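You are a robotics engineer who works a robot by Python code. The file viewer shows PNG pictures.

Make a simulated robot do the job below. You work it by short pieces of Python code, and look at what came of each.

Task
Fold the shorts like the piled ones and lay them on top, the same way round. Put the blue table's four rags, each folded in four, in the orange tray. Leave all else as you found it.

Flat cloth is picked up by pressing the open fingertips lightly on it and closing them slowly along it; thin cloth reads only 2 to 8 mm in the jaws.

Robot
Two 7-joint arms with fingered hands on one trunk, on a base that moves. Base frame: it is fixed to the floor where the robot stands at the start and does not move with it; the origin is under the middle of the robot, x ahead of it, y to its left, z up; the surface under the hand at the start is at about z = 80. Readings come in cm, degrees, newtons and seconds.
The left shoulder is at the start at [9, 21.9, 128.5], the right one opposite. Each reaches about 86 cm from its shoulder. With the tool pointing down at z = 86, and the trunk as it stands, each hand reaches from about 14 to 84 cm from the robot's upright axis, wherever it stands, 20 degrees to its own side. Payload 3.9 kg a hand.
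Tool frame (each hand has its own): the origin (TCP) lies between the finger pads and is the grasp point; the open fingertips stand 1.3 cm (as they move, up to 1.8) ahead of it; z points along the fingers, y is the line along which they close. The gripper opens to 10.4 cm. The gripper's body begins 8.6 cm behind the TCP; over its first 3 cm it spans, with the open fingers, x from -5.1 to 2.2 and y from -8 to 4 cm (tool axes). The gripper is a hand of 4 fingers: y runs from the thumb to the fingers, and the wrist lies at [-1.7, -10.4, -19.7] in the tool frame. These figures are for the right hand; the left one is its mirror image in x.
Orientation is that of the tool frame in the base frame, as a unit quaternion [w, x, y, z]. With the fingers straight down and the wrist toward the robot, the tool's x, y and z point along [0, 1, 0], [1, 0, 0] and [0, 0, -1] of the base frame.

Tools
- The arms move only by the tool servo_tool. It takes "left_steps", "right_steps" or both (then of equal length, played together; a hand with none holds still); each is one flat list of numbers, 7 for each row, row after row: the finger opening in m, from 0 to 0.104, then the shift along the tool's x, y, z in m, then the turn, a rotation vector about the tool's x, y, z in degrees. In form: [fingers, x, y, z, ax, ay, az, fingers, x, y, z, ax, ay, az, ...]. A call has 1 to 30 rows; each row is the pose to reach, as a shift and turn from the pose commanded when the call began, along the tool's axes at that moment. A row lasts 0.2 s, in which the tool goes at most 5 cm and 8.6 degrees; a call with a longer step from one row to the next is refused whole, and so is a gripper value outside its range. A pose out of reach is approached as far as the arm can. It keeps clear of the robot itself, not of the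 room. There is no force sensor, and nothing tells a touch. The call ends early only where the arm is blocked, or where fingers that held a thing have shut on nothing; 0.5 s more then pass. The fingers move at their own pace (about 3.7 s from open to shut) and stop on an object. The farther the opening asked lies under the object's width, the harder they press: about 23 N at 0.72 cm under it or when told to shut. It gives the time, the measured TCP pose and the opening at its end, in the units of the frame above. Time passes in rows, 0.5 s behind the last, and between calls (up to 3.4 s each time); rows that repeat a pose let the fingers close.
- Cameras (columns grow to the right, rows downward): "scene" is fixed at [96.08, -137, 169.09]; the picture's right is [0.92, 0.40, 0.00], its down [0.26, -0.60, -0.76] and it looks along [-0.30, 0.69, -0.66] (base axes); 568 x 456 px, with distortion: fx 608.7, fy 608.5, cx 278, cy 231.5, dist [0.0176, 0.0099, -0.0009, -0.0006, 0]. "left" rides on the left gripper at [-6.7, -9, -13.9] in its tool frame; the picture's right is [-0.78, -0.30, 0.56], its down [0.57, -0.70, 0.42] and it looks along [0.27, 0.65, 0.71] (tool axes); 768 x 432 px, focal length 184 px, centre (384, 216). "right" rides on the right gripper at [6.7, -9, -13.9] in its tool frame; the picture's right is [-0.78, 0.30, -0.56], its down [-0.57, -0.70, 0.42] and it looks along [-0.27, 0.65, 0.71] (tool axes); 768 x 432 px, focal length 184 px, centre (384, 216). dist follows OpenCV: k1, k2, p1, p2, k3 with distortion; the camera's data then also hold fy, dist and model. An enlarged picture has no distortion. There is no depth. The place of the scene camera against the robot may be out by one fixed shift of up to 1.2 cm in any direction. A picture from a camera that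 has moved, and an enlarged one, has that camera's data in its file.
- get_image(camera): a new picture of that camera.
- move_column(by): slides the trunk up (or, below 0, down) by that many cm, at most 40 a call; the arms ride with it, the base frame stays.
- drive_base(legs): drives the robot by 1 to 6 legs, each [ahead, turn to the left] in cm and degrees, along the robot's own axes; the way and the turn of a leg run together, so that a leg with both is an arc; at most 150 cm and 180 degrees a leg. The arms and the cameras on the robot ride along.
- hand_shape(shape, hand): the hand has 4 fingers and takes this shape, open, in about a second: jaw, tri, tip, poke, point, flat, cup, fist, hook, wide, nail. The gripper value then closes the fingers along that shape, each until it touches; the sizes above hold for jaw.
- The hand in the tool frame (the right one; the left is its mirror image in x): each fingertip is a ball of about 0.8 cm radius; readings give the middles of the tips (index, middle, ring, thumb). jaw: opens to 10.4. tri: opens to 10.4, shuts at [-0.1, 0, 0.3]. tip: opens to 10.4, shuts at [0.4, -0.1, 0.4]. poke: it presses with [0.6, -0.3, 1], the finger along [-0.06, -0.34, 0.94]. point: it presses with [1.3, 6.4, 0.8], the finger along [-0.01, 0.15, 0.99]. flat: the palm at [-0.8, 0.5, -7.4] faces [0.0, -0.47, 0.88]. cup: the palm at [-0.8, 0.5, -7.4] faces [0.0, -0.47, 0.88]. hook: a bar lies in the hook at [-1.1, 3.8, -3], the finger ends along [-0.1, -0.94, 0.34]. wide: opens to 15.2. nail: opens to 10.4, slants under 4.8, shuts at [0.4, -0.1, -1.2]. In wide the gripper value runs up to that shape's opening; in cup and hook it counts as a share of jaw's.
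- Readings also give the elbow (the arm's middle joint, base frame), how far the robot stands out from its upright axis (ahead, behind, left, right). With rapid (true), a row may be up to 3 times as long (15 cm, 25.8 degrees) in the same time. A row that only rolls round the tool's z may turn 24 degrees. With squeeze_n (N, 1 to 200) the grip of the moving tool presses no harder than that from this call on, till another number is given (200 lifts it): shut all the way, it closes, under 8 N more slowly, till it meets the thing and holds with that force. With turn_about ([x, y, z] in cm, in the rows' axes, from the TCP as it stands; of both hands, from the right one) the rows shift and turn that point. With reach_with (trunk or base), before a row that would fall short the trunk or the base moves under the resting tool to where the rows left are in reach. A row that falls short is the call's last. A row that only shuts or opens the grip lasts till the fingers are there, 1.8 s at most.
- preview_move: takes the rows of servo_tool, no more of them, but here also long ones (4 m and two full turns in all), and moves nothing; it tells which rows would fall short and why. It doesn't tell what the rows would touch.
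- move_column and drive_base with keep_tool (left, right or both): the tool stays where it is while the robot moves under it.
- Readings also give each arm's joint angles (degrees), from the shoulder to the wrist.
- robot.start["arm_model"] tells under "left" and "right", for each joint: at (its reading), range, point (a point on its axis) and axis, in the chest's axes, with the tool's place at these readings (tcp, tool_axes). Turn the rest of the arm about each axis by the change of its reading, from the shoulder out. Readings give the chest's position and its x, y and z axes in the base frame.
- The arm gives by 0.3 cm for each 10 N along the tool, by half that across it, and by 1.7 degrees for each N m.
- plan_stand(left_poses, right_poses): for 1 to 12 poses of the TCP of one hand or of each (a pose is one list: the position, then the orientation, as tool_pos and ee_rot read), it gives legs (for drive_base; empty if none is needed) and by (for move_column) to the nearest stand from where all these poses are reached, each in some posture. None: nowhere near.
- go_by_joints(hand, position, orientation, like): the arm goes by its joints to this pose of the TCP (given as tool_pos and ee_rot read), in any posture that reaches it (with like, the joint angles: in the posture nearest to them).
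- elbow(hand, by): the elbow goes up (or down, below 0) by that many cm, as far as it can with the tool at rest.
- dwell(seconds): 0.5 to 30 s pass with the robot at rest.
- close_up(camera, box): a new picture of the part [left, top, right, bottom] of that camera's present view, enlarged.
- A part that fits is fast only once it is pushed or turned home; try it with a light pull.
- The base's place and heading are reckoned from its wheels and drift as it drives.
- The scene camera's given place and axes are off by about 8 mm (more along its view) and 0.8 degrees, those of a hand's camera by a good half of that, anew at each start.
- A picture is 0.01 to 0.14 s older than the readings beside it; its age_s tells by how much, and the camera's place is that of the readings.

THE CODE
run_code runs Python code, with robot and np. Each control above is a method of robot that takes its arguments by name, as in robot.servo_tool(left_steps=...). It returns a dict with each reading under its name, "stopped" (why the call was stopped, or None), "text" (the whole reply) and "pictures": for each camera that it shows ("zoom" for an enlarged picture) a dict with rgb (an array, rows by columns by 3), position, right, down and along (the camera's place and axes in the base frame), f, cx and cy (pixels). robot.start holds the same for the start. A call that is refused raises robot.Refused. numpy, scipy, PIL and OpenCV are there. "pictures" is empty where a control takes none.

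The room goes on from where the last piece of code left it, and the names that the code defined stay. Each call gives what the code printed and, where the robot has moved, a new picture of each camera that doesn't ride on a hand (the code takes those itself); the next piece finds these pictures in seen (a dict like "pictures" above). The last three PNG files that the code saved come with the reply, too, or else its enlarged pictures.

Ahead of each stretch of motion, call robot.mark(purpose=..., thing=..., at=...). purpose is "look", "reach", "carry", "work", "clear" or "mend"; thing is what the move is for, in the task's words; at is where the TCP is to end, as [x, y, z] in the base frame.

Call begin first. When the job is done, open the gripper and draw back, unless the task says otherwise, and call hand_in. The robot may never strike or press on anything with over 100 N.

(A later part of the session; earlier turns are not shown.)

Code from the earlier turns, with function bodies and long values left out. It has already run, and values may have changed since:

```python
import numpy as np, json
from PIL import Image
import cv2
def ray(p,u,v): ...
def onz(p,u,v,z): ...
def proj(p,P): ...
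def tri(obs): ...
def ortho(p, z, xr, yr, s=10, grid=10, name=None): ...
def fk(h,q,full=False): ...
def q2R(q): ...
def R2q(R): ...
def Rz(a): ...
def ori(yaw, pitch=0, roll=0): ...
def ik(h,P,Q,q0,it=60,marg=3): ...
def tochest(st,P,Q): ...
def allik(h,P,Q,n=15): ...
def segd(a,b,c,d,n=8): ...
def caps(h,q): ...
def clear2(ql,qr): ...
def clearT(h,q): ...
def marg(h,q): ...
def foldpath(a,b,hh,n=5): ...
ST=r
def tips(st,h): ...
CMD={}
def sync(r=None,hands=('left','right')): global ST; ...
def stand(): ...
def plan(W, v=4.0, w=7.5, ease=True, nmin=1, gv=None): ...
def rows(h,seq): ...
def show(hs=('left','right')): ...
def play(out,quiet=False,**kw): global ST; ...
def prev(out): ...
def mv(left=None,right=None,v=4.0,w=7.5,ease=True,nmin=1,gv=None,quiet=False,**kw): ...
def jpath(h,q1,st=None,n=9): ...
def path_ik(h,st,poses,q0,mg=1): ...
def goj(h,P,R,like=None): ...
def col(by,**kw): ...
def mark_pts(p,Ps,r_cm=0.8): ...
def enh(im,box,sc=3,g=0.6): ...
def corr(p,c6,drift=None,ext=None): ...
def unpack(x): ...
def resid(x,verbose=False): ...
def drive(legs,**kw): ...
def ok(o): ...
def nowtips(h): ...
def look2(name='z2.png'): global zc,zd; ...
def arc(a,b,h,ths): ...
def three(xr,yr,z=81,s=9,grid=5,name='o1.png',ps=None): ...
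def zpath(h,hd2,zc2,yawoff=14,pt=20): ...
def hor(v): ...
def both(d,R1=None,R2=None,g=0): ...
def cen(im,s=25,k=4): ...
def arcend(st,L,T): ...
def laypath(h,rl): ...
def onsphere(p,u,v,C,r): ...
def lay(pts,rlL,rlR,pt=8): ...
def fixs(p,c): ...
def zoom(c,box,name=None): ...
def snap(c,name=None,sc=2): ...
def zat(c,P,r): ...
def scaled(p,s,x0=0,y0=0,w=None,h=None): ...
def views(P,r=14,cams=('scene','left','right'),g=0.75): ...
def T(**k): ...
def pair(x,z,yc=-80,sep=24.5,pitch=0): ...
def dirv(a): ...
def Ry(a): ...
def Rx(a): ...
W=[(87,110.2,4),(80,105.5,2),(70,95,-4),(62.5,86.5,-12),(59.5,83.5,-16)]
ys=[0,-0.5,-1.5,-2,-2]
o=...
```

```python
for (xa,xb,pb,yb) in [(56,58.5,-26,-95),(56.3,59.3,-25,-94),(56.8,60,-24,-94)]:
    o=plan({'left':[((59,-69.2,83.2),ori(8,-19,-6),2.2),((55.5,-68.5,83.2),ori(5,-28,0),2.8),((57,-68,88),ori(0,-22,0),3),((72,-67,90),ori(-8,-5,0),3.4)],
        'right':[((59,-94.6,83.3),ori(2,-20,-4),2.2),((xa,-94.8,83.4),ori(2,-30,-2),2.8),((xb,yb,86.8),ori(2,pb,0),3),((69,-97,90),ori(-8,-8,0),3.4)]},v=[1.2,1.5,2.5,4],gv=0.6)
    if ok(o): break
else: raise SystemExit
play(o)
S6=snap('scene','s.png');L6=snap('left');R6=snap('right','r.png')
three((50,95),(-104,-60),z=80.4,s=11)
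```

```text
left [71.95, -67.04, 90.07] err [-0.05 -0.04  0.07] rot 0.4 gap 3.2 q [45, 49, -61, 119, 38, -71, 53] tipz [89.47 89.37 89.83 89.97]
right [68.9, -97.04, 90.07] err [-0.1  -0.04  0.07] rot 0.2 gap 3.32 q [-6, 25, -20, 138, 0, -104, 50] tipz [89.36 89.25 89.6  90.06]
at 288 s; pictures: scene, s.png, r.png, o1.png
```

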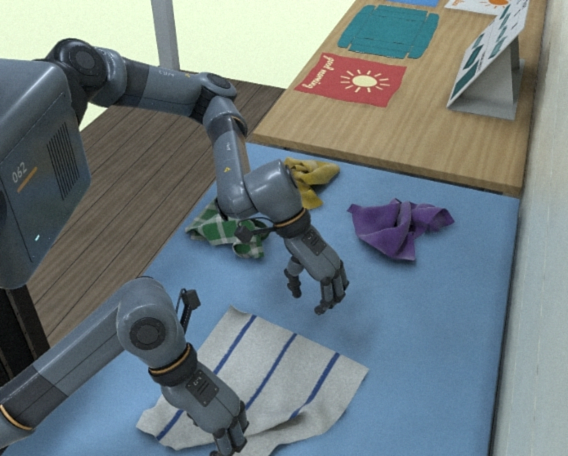

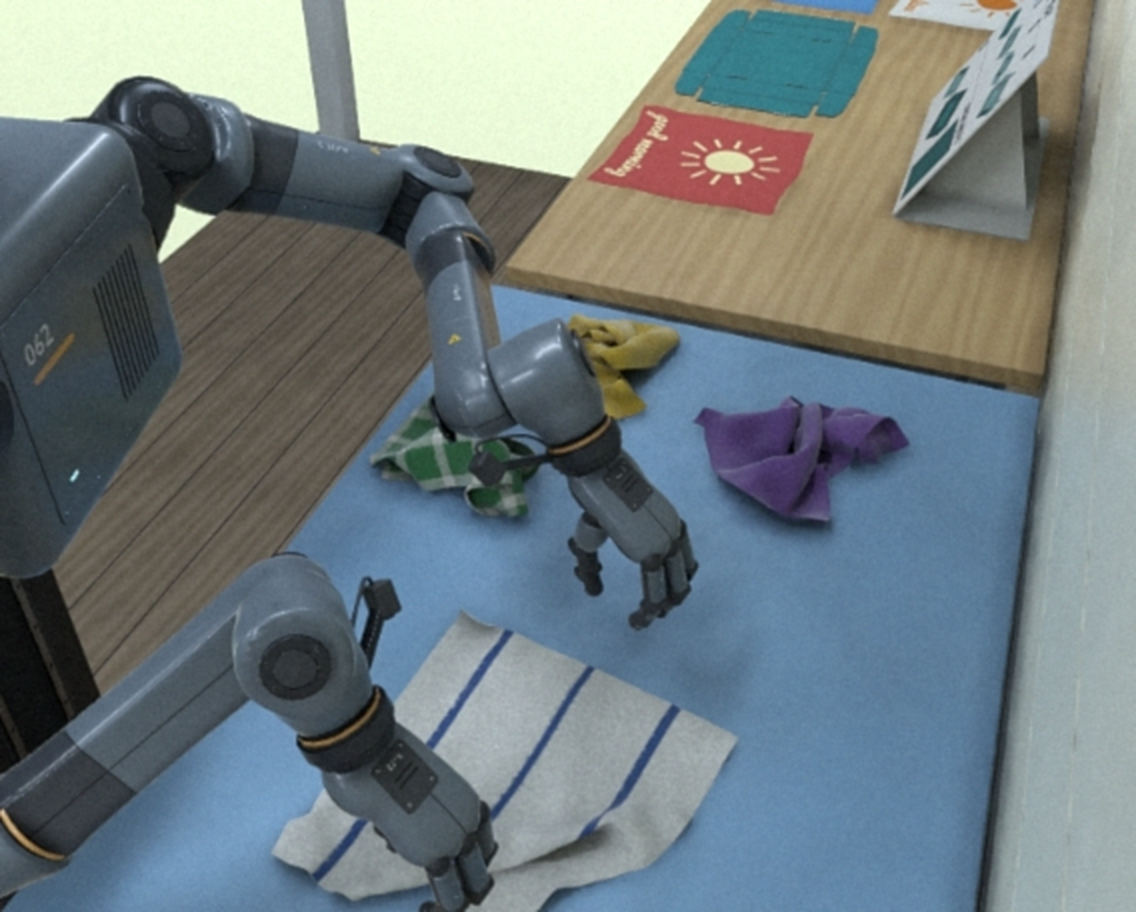

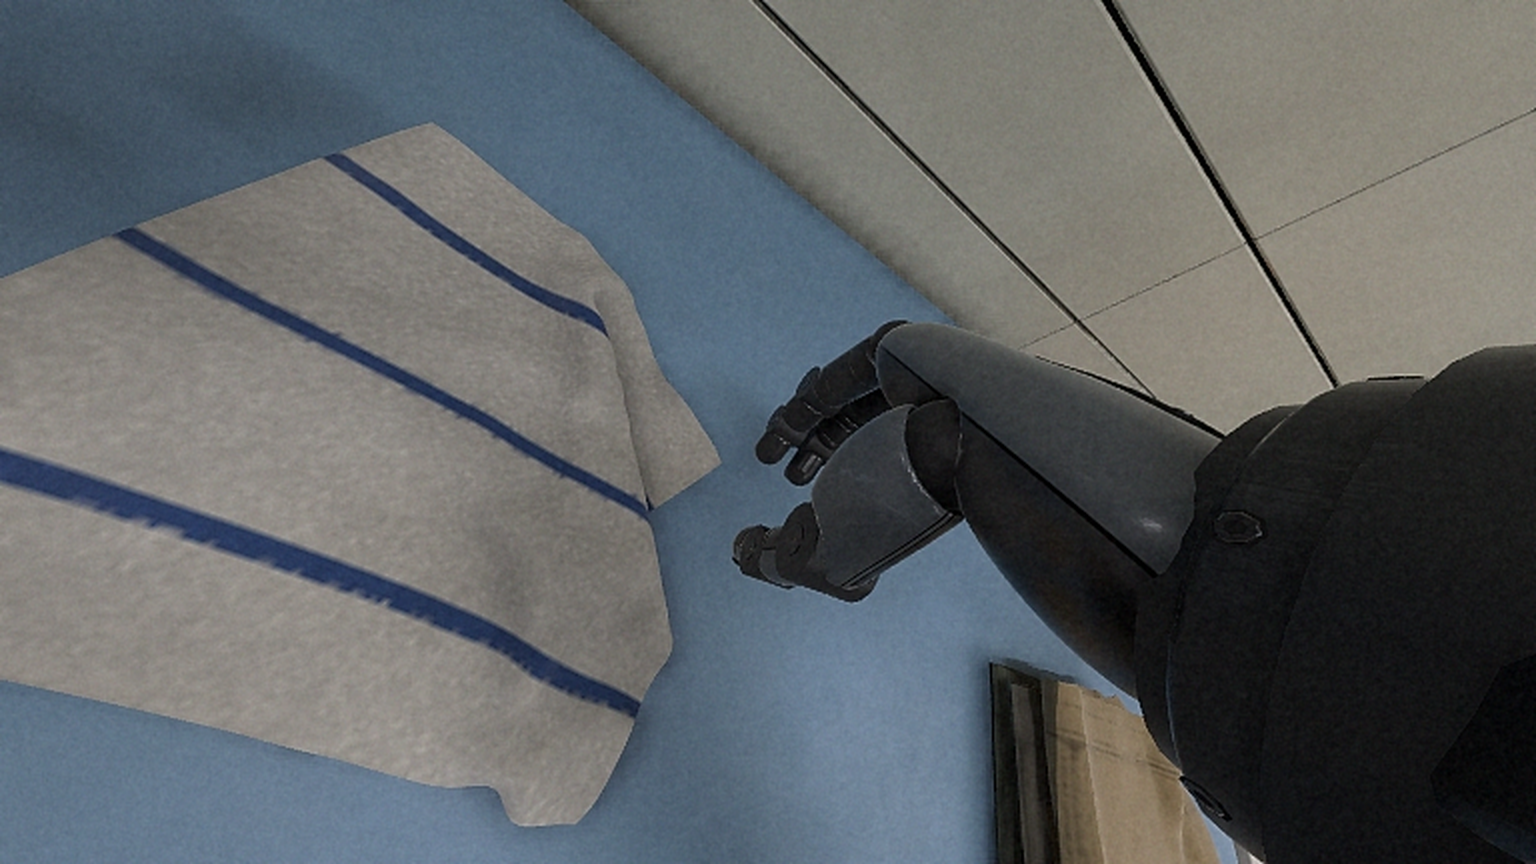

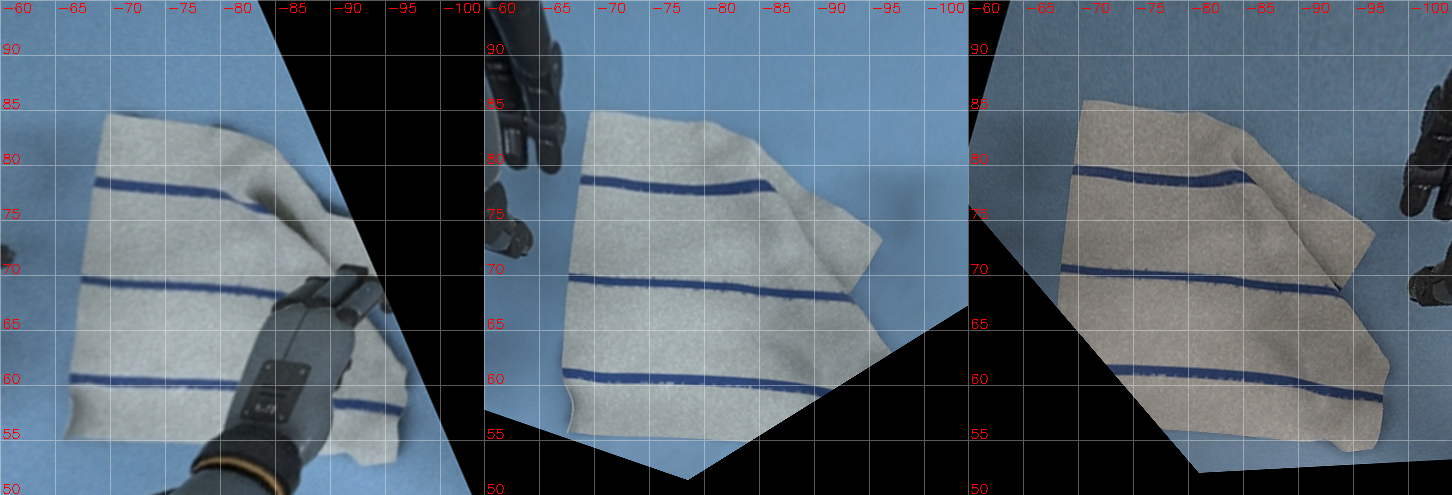

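```python
def edgeP(E,yaw,side,op=3.2,out=1.3):
    # side=+1: fingers outside (yaw points outward); side=-1: thumb outside (yaw points inward)
    n=dirv(yaw)*side; return np.array([E[0],E[1],0.])+(out-(op/2+0.8))*n
def closeP(h,side,op):
    P,R,_=CMD[h]; return [(P-side*(op/2-0.2)*hor(R[:,1]),None,0),(None,None,0)]
PL=edgeP((84.7,-71.7),-6,1); PR=edgeP((74.6,-94.8),-29,1)
o=plan({'left':[((80,-70,87.5),ori(-6,0),3.2),(PL+[0,0,84],None,3.2)],'right':[((72,-95.3,87),ori(-24,-2),3.2),(PR+[0,0,84],ori(-29,0),3.2)]},v=3)
if ok(o):
    play(o)
    S6=snap('scene');L6=snap('left');R6=snap('right')
    def tipov(h,p,c,z=80.4,r=8):
        im=ortho(p,z,(c[0]-r,c[0]+r),(c[1]-r,c[1]+r),s=30,grid=2)
        for t in tips(ST,h): cv2.circle(im,(int((c[1]+r-t[1])*30),int((c[0]+r-t[0])*30)),24,(255,255,0),1)
        return im
    Image.fromarray(np.hstack([tipov('left',S6,PL),tipov('left',L6,PL),tipov('right',R6,PR)])).save('o1.png')
```

```text
left [83.56, -71.66, 84.07] err [-0.05 -0.07  0.07] rot 0.1 gap 3.2 q [52, 28, -67, 86, 30, -58, 53] tipz [83.73 83.58 84.18 83.74]
right [73.57, -94.31, 84.04] err [-0.07 -0.04  0.04] rot 0.1 gap 3.28 q [-1, 19, -30, 118, -20, -99, 72] tipz [83.61 83.67 83.91 83.68]
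at 290 s; pictures: scene, o1.png
```

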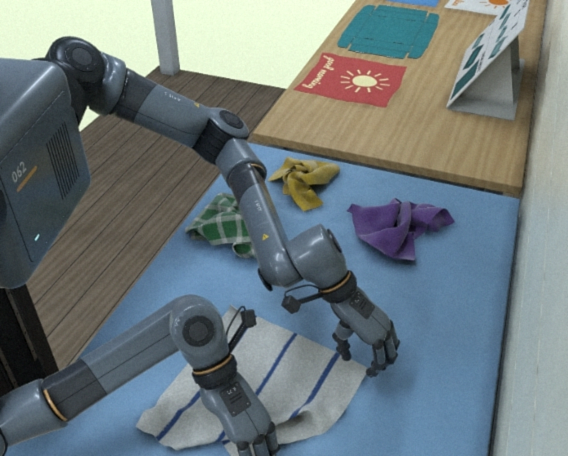

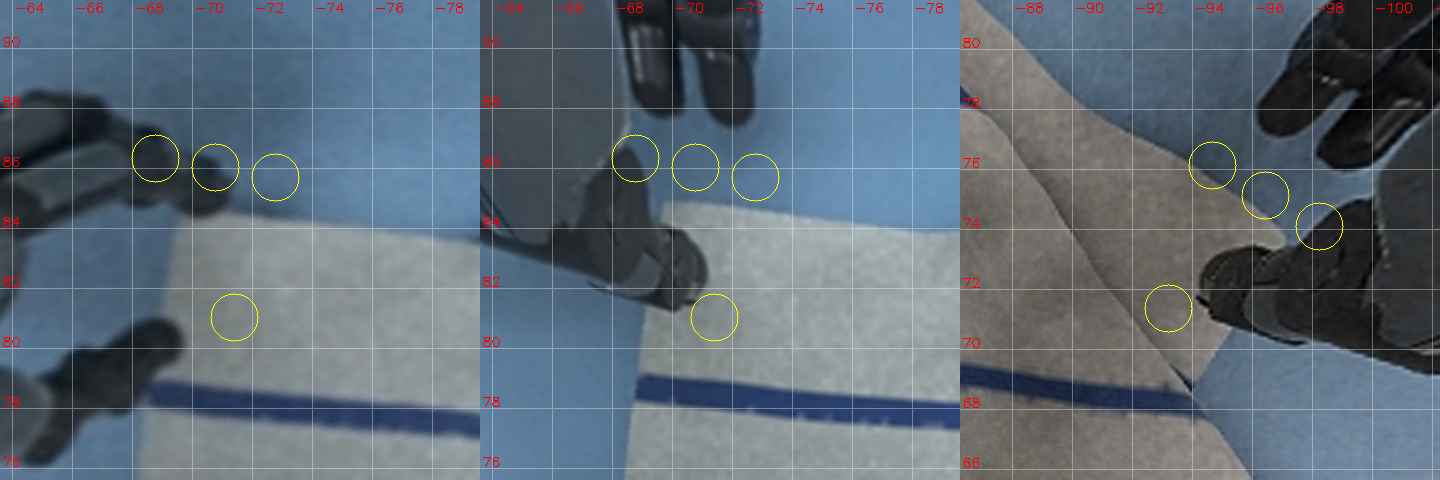

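```python
PR=PR+0.6*dirv(-29)+[0,0.2,0]
mv(left=[(PL+[0,0,81.3],None,None)],right=[(PR+[0,0,81.3],None,None)],v=1.0)
mv(left=closeP('left',1,3.2),right=closeP('right',1,3.2),v=0.25,gv=0.4,ease=False)
robot.mark(purpose='work',thing='white rag: draw the pleat out',at=[80,-97,85])
PLc=CMD['left'][0].copy();PRc=CMD['right'][0].copy(); print(PLc,PRc)
mv(left=[(PLc+[0.5,0,3.2],None,None)],right=[(PRc+[2.5,-1.2,3.7],ori(-24,0),None)],v=1.5)
S6=snap('scene','s.png');look2()
```

```text
left [83.51, -71.68, 81.41] err [-0.1  -0.09  0.11] rot 0.2 gap 3.2 q [50, 27, -68, 83, 28, -55, 53] tipz [81.07 80.92 81.52 81.08]
right [74.08, -94.38, 81.49] err [-0.08 -0.02  0.19] rot 0.2 gap 3.28 q [-1, 20, -30, 115, -20, -94, 75] tipz [81.11 81.12 81.35 81.12]
left [82.13, -71.48, 81.35] err [-0.08 -0.04  0.05] rot 0.2 gap 0.0 q [49, 29, -68, 87, 27, -56, 54] tipz [80.76 80.93 81.36 81.06]
right [72.87, -93.68, 81.45] err [-0.07 -0.    0.15] rot 0.1 gap 0.2 q [-2, 19, -32, 116, -22, -95, 76] tipz [81.09 81.23 81.44 81.57]
[ 82.21369526 -71.43867884  81.3       ] [ 72.93822256 -93.67886172  81.3       ]
left [82.63, -71.44, 84.53] err [-0.08 -0.    0.03] rot 0.2 gap 0.0 q [52, 30, -67, 90, 30, -59, 54] tipz [84.1  84.15 84.47 84.28]
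right [75.35, -94.89, 85.04] err [-0.09 -0.01  0.04] rot 0.3 gap 0.16 q [1, 21, -27, 119, -16, -96, 68] tipz [84.68 84.82 85.04 85.11]
at 296 s; pictures: scene, s.png, z2.png
```

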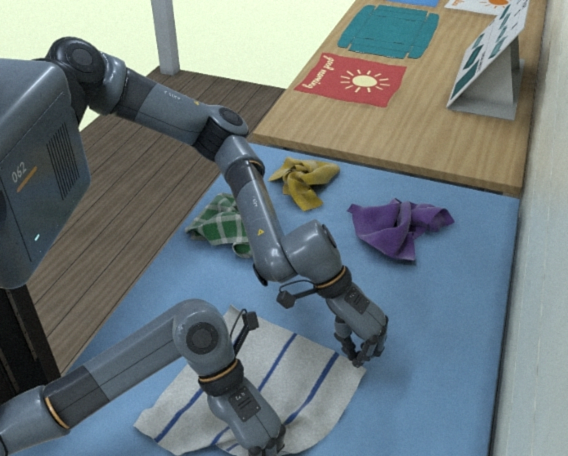

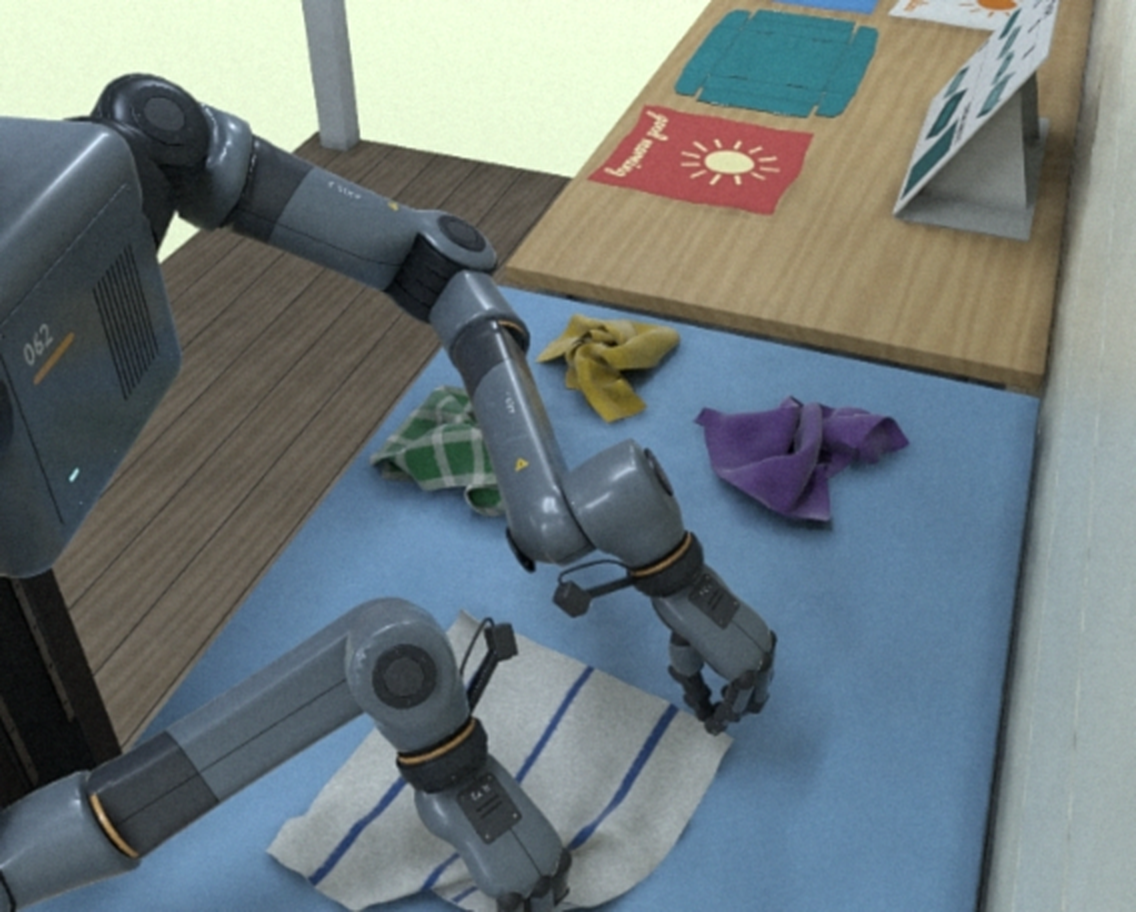

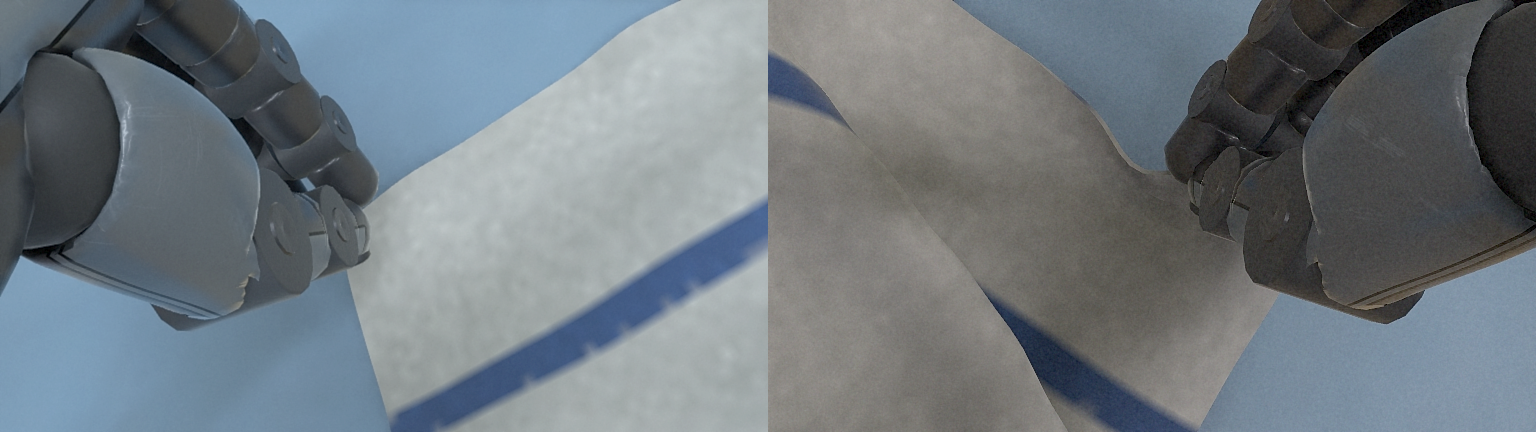

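```python
S6=snap('scene');L6=snap('left')
Image.fromarray(np.hstack([tipov('left',S6,PL),tipov('left',L6,PL)])).save('o1.png')
```

```text
at 296 s; pictures: o1.png
```

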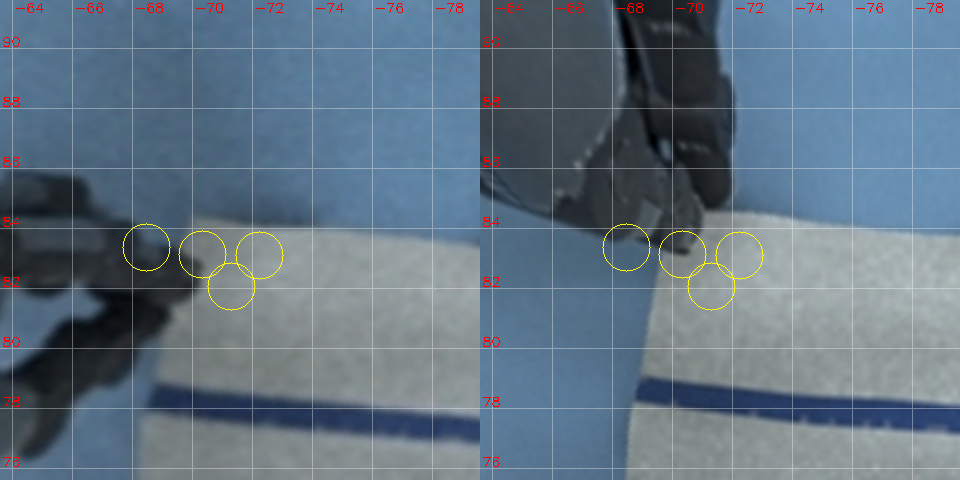

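```python
robot.mark(purpose='mend',thing='white rag: far left corner',at=list(PL+[0,-0.3,80.9]))
PL=PL+[0,-0.3,0]
mv(left=[(PL+[0,0,83.2],None,3.2),(PL+[0,0,80.85],None,3.2)],v=1.0,gv=0.6)
mv(left=closeP('left',1,3.2),v=0.25,gv=0.4,ease=False)
PLc=CMD['left'][0].copy()
mv(left=[(PLc+[0.5,0,3.7],None,None)],v=1.5)
look2()
```

```text
left [83.54, -71.99, 81.29] err [-0.07 -0.1   0.44] rot 0.2 gap 3.12 q [51, 26, -69, 83, 28, -55, 53] tipz [80.9  80.88 81.27 80.99]
left [82.13, -71.9, 81.27] err [-0.08 -0.16  0.42] rot 0.3 gap 0.0 q [49, 28, -68, 87, 26, -56, 54] tipz [80.9  80.79 81.22 80.98]
left [82.59, -71.79, 84.58] err [-0.12 -0.05  0.03] rot 0.2 gap 0.0 q [52, 30, -67, 90, 30, -60, 54] tipz [84.22 84.29 84.53 84.26]
at 303 s; pictures: scene, z2.png
```

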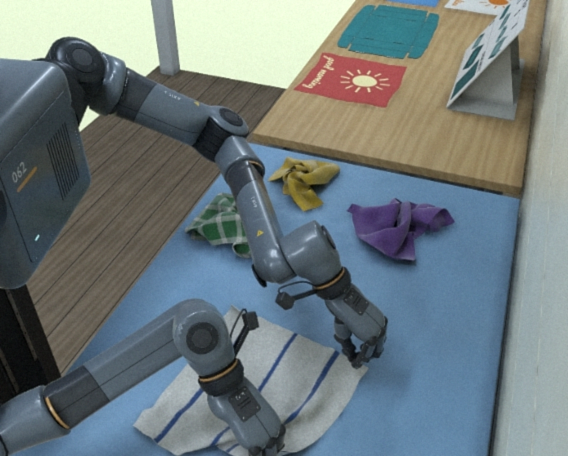

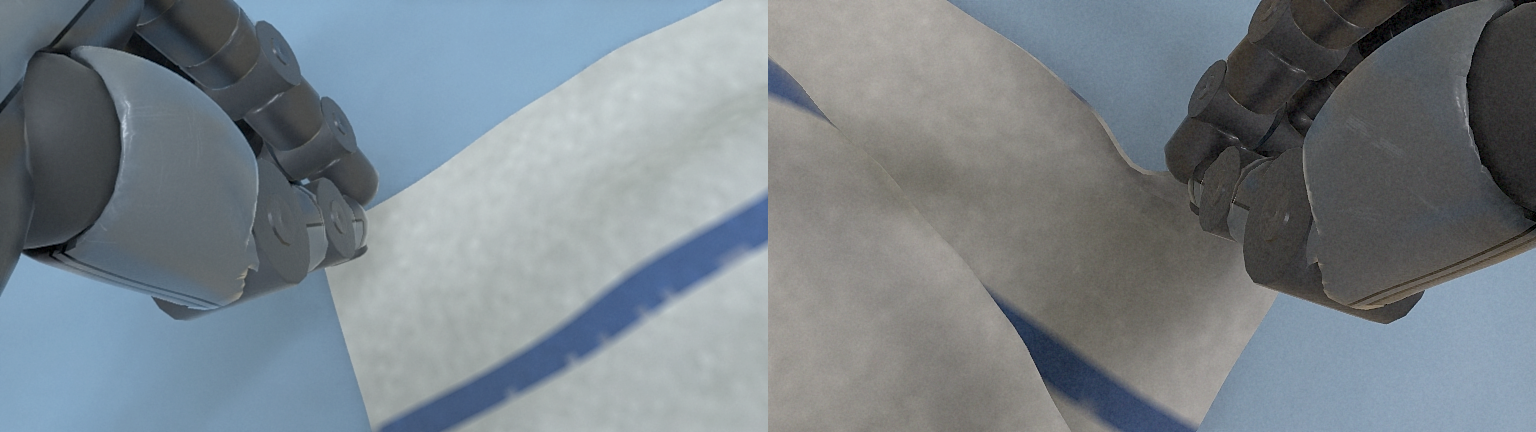

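```python
S6=snap('scene');L6=snap('left')
Image.fromarray(np.hstack([tipov('left',S6,PL),tipov('left',L6,PL)])).save('o1.png')
views((83,-72,82),r=6,cams=('scene',))
print(ST['left_fingertips'],ST['right_fingertips'])
```

```text
[[-0.66, 0.59, 0.36], [1.12, 0.47, 0.29], [2.98, 0.45, 0.04], [0.08, -0.4, 0.32]] [[0.74, 0.67, 0.36], [-1.13, 0.67, 0.22], [-2.93, 0.34, 0.01], [-0.08, 0.09, -0.07]]
at 304 s; pictures: o1.png, vs.png
```

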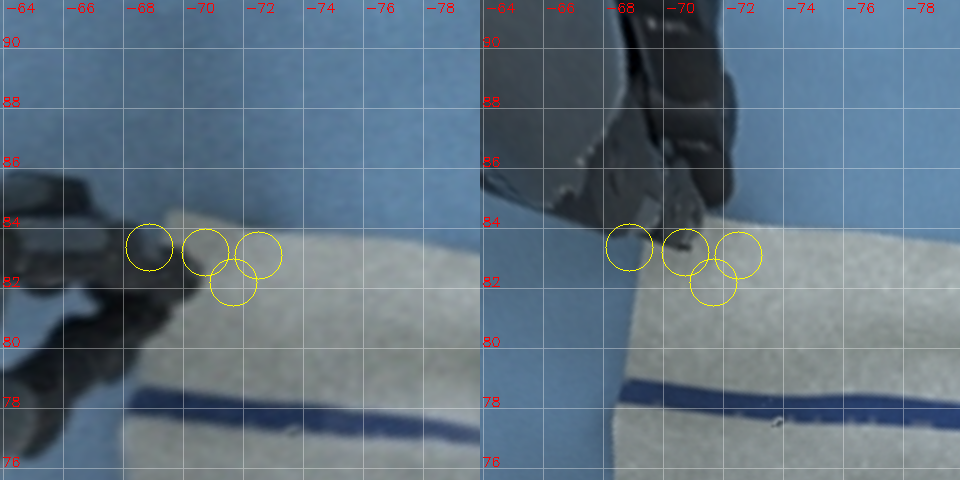

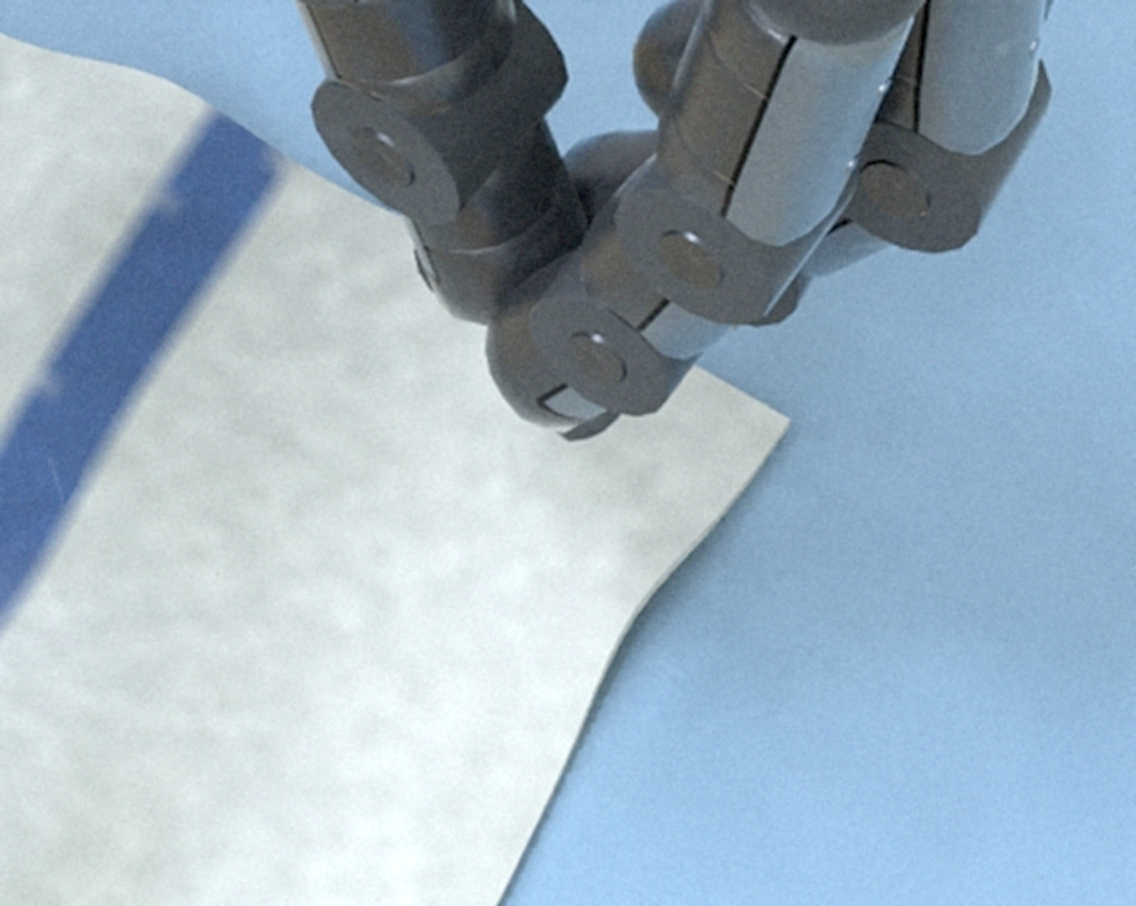

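```python
PL=edgeP((84.2,-71.9),-6,1,op=4.6,out=0.3)
mv(left=[(PL+[0,0,83],None,4.6),(PL+[0,0,80.95],None,4.6)],v=1.0,gv=0.6)
mv(left=closeP('left',1,4.6),v=0.25,gv=0.35,ease=False)
PLc=CMD['left'][0].copy()
mv(left=[(PLc+[0.3,0,3.2],None,None)],v=1.5)
look2(); views((80,-72,82),r=7,cams=('scene',))
```

```text
left [81.39, -71.69, 81.31] err [-0.03 -0.08  0.36] rot 0.3 gap 4.44 q [48, 30, -69, 89, 26, -57, 55] tipz [80.9  81.   81.33 81.04]
left [79.22, -71.49, 81.2] err [-0.11 -0.1   0.25] rot 0.3 gap 0.48 q [46, 32, -68, 94, 24, -58, 57] tipz [80.94 80.93 81.2  81.38]
left [79.55, -71.44, 84.19] err [-0.08 -0.05  0.04] rot 0.2 gap 0.48 q [48, 34, -67, 97, 27, -61, 56] tipz [83.93 83.92 84.23 84.38]
at 311 s; pictures: scene, z2.png, vs.png
```

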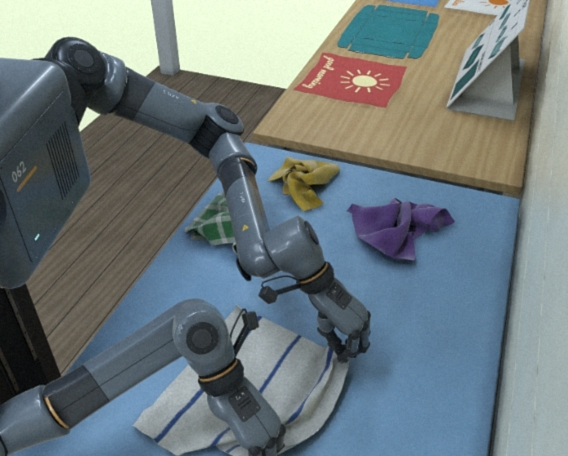

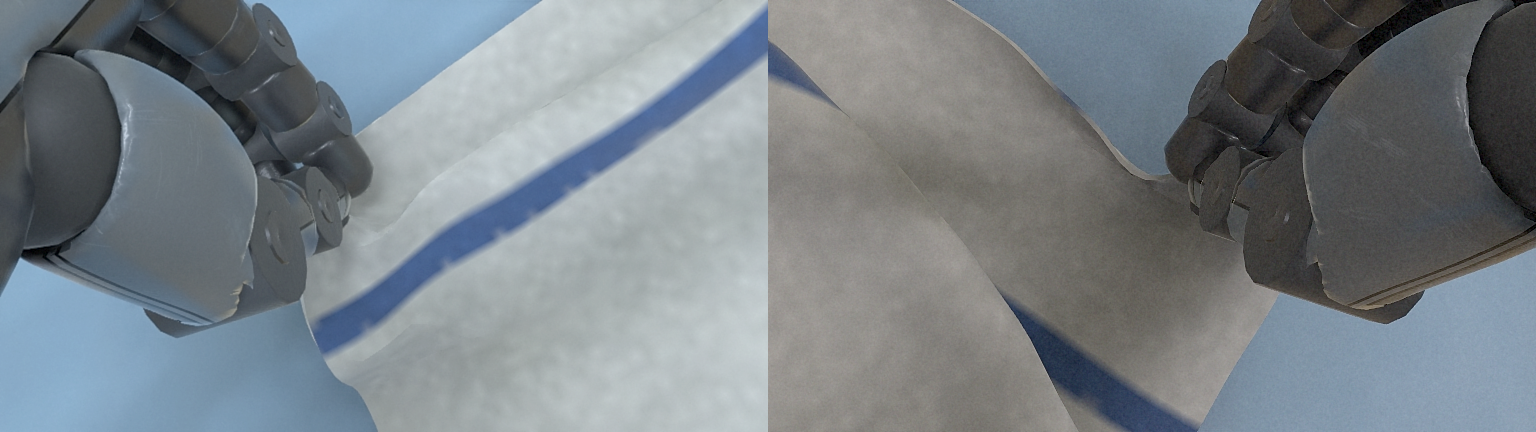

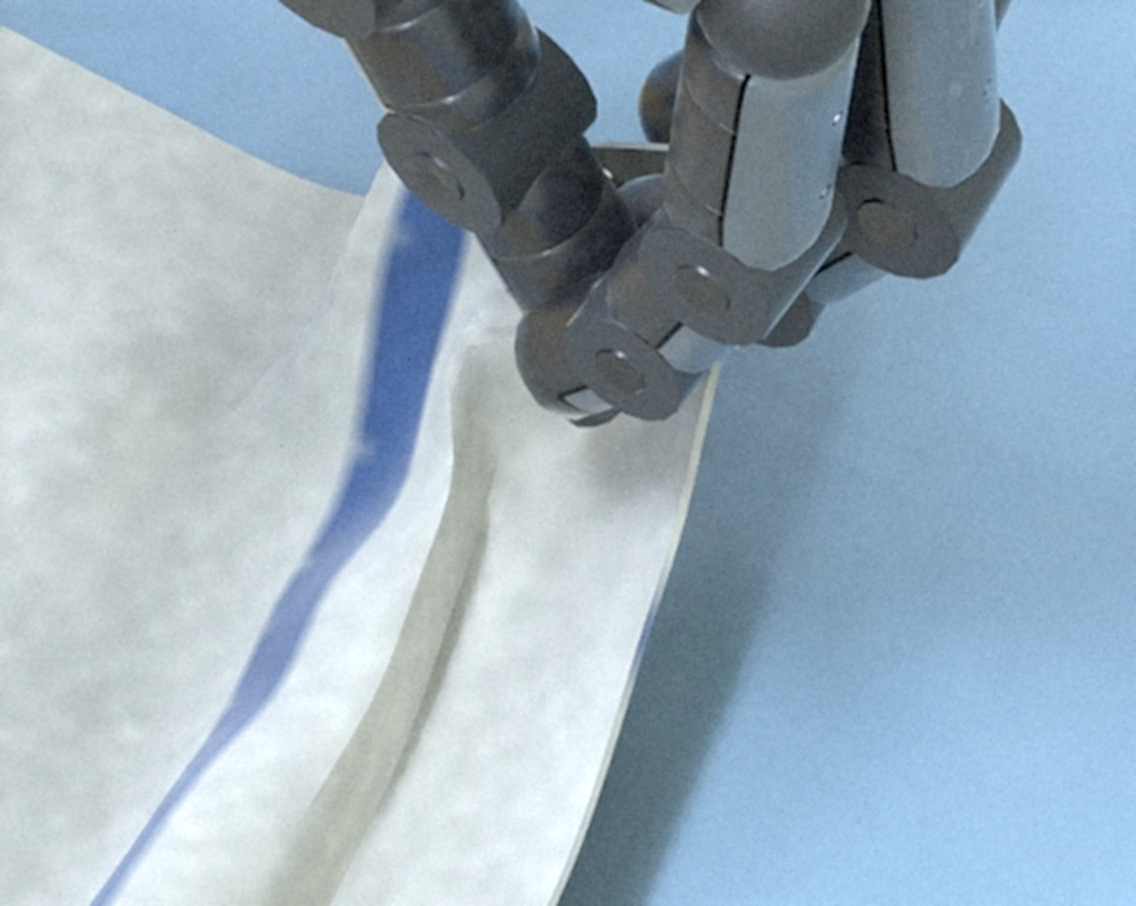

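```python
robot.mark(purpose='work',thing='white rag: draw the pleat out',at=[87.5,-97.6,85.5])
o=plan({'left':[((80,-71.4,85.5),ori(-4,0),None),((85.5,-71.4,85.5),ori(-2,0),None)],'right':[((80.5,-97.3,86),ori(-10,0),None),((87.5,-97.7,85.5),ori(-2,0),None)]},v=2)
if ok(o):
    play(o)
    S6=snap('scene','s.png');L6=snap('left');R6=snap('right','r.png')
    three((52,95),(-104,-60),z=80.4,s=11)
```

```text
left [85.38, -71.47, 85.6] err [-0.12 -0.07  0.1 ] rot 0.1 gap 0.48 q [54, 26, -66, 83, 30, -61, 54] tipz [85.34 85.26 85.65 85.79]
right [87.38, -97.72, 85.58] err [-0.12 -0.02  0.08] rot 0.2 gap 0.0 q [13, 31, -18, 104, 8, -78, 44] tipz [85.24 85.3  85.44 85.7 ]
at 314 s; pictures: scene, s.png, r.png, o1.png
```

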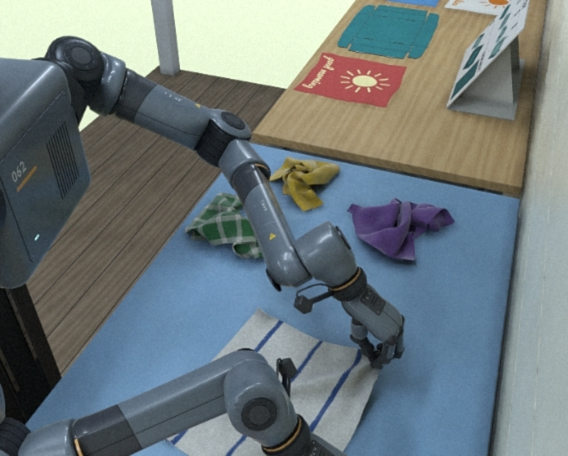

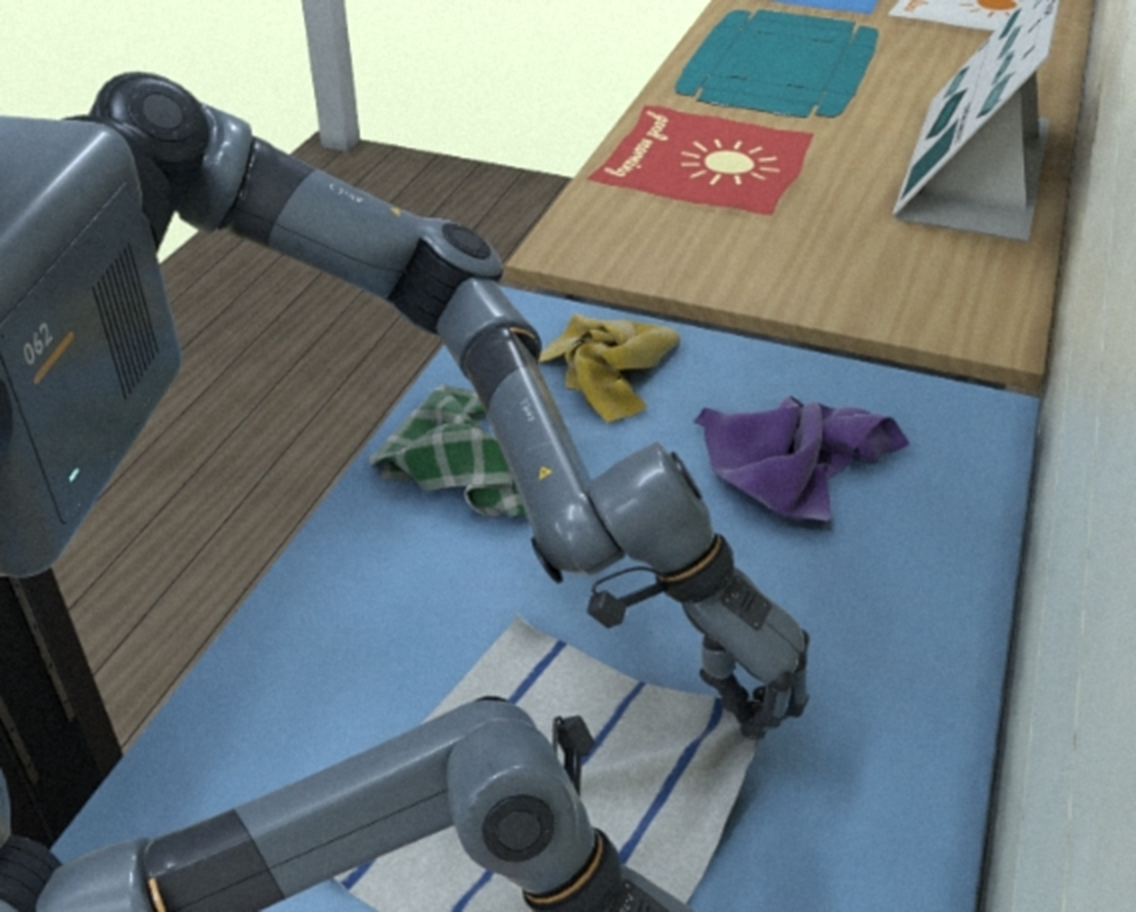

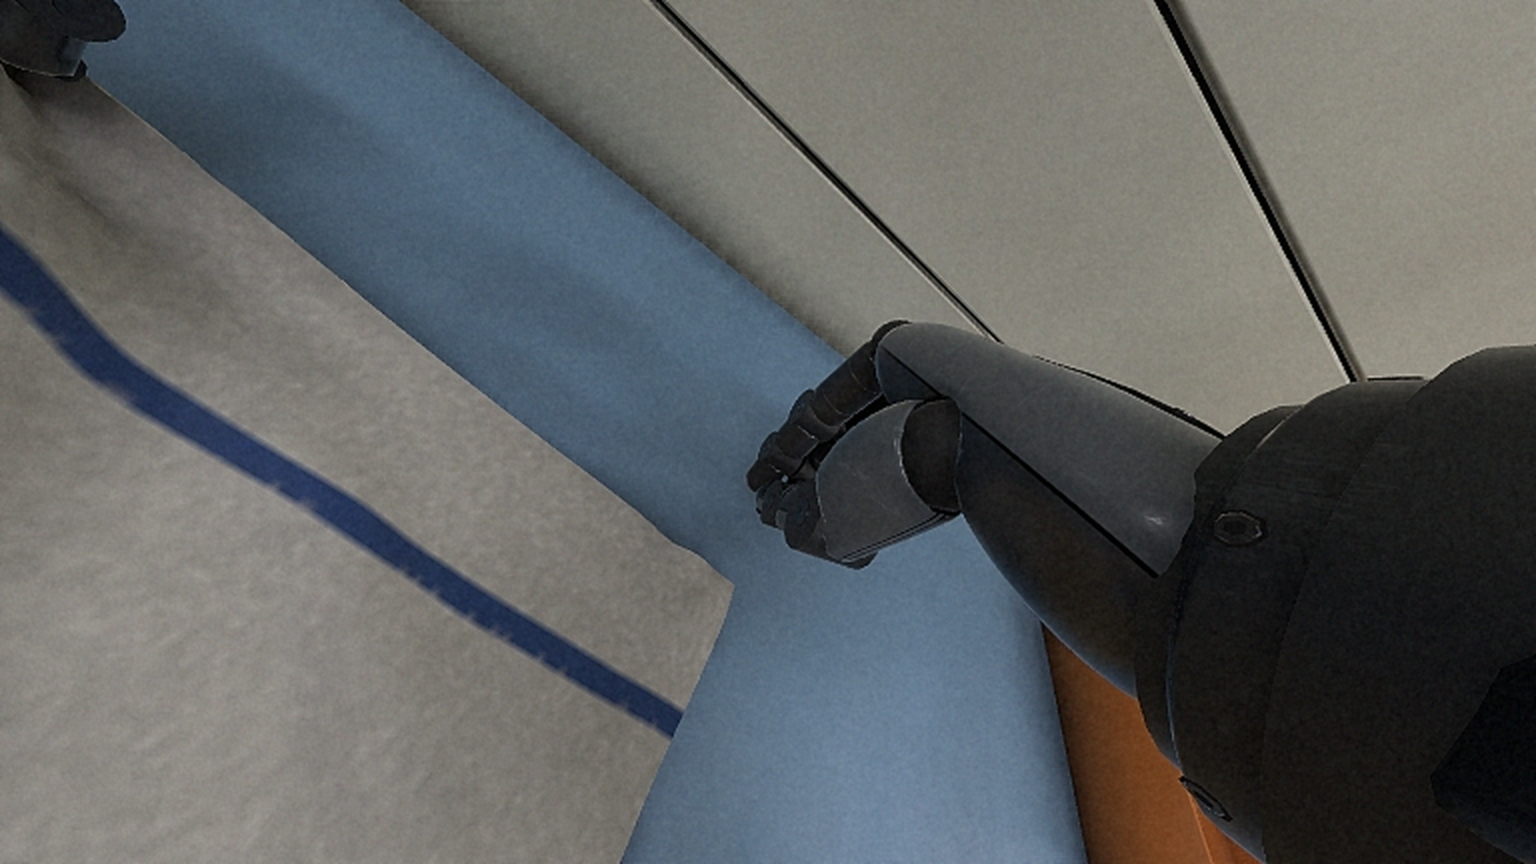

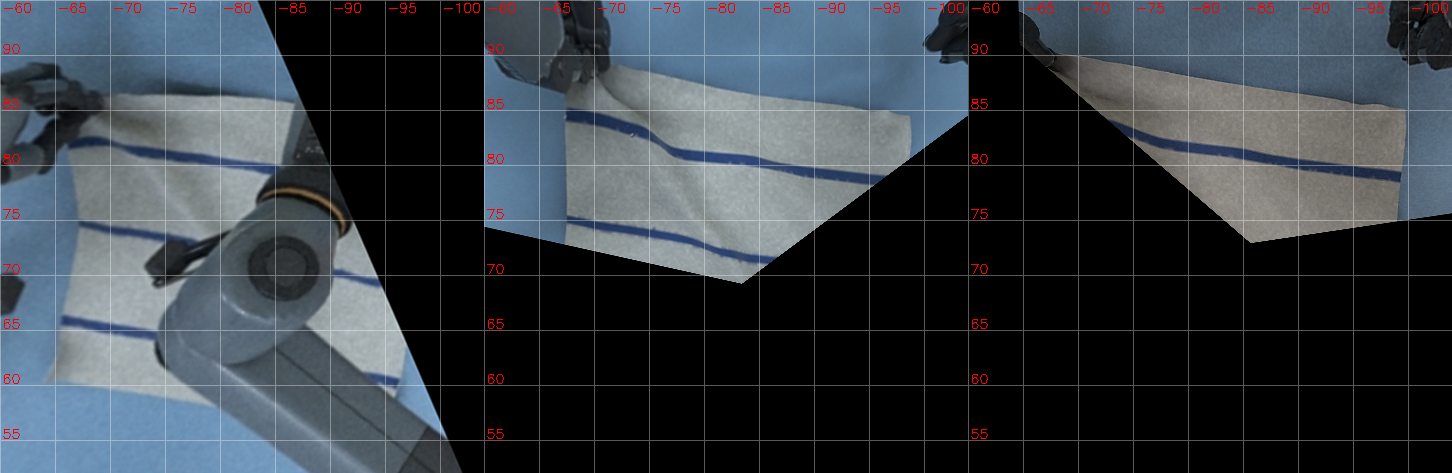

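```python
robot.mark(purpose='mend',thing='white rag: far right corner',at=[82.3,-96.7,81.1])
PR=edgeP((85.1,-97.0),-7,1,op=4.6,out=0.3)
mv(right=[(PR+[0.5,0,83.3],ori(-7,0),4.6),(PR+[0,0,81.05],None,4.6)],v=1.0,gv=0.6)
mv(right=closeP('right',1,4.6),v=0.25,gv=0.35,ease=False)
PRc=CMD['right'][0].copy(); print(PRc)
mv(right=[(PRc+[0,0,4],None,None)],v=1.5)
look2();S6=snap('scene','s.png');L6=snap('left');R6=snap('right')
three((52,95),(-104,-60),z=80.4,s=11)
```

```text
right [82.25, -96.71, 81.57] err [-0.07 -0.05  0.52] rot 0.2 gap 4.56 q [4, 27, -22, 108, -2, -77, 52] tipz [81.18 81.15 81.61 81.21]
right [80.26, -96.38, 81.55] err [0.02 0.02 0.5 ] rot 0.6 gap 0.56 q [1, 28, -23, 112, -4, -78, 54] tipz [81.22 81.2  81.54 81.58]
[ 80.23652386 -96.40284022  81.05      ]
right [80.13, -96.49, 85.13] err [-0.11 -0.09  0.08] rot 0.2 gap 0.36 q [3, 28, -21, 116, -1, -84, 52] tipz [84.74 84.79 85.09 85.16]
at 322 s; pictures: scene, z2.png, s.png, o1.png
```

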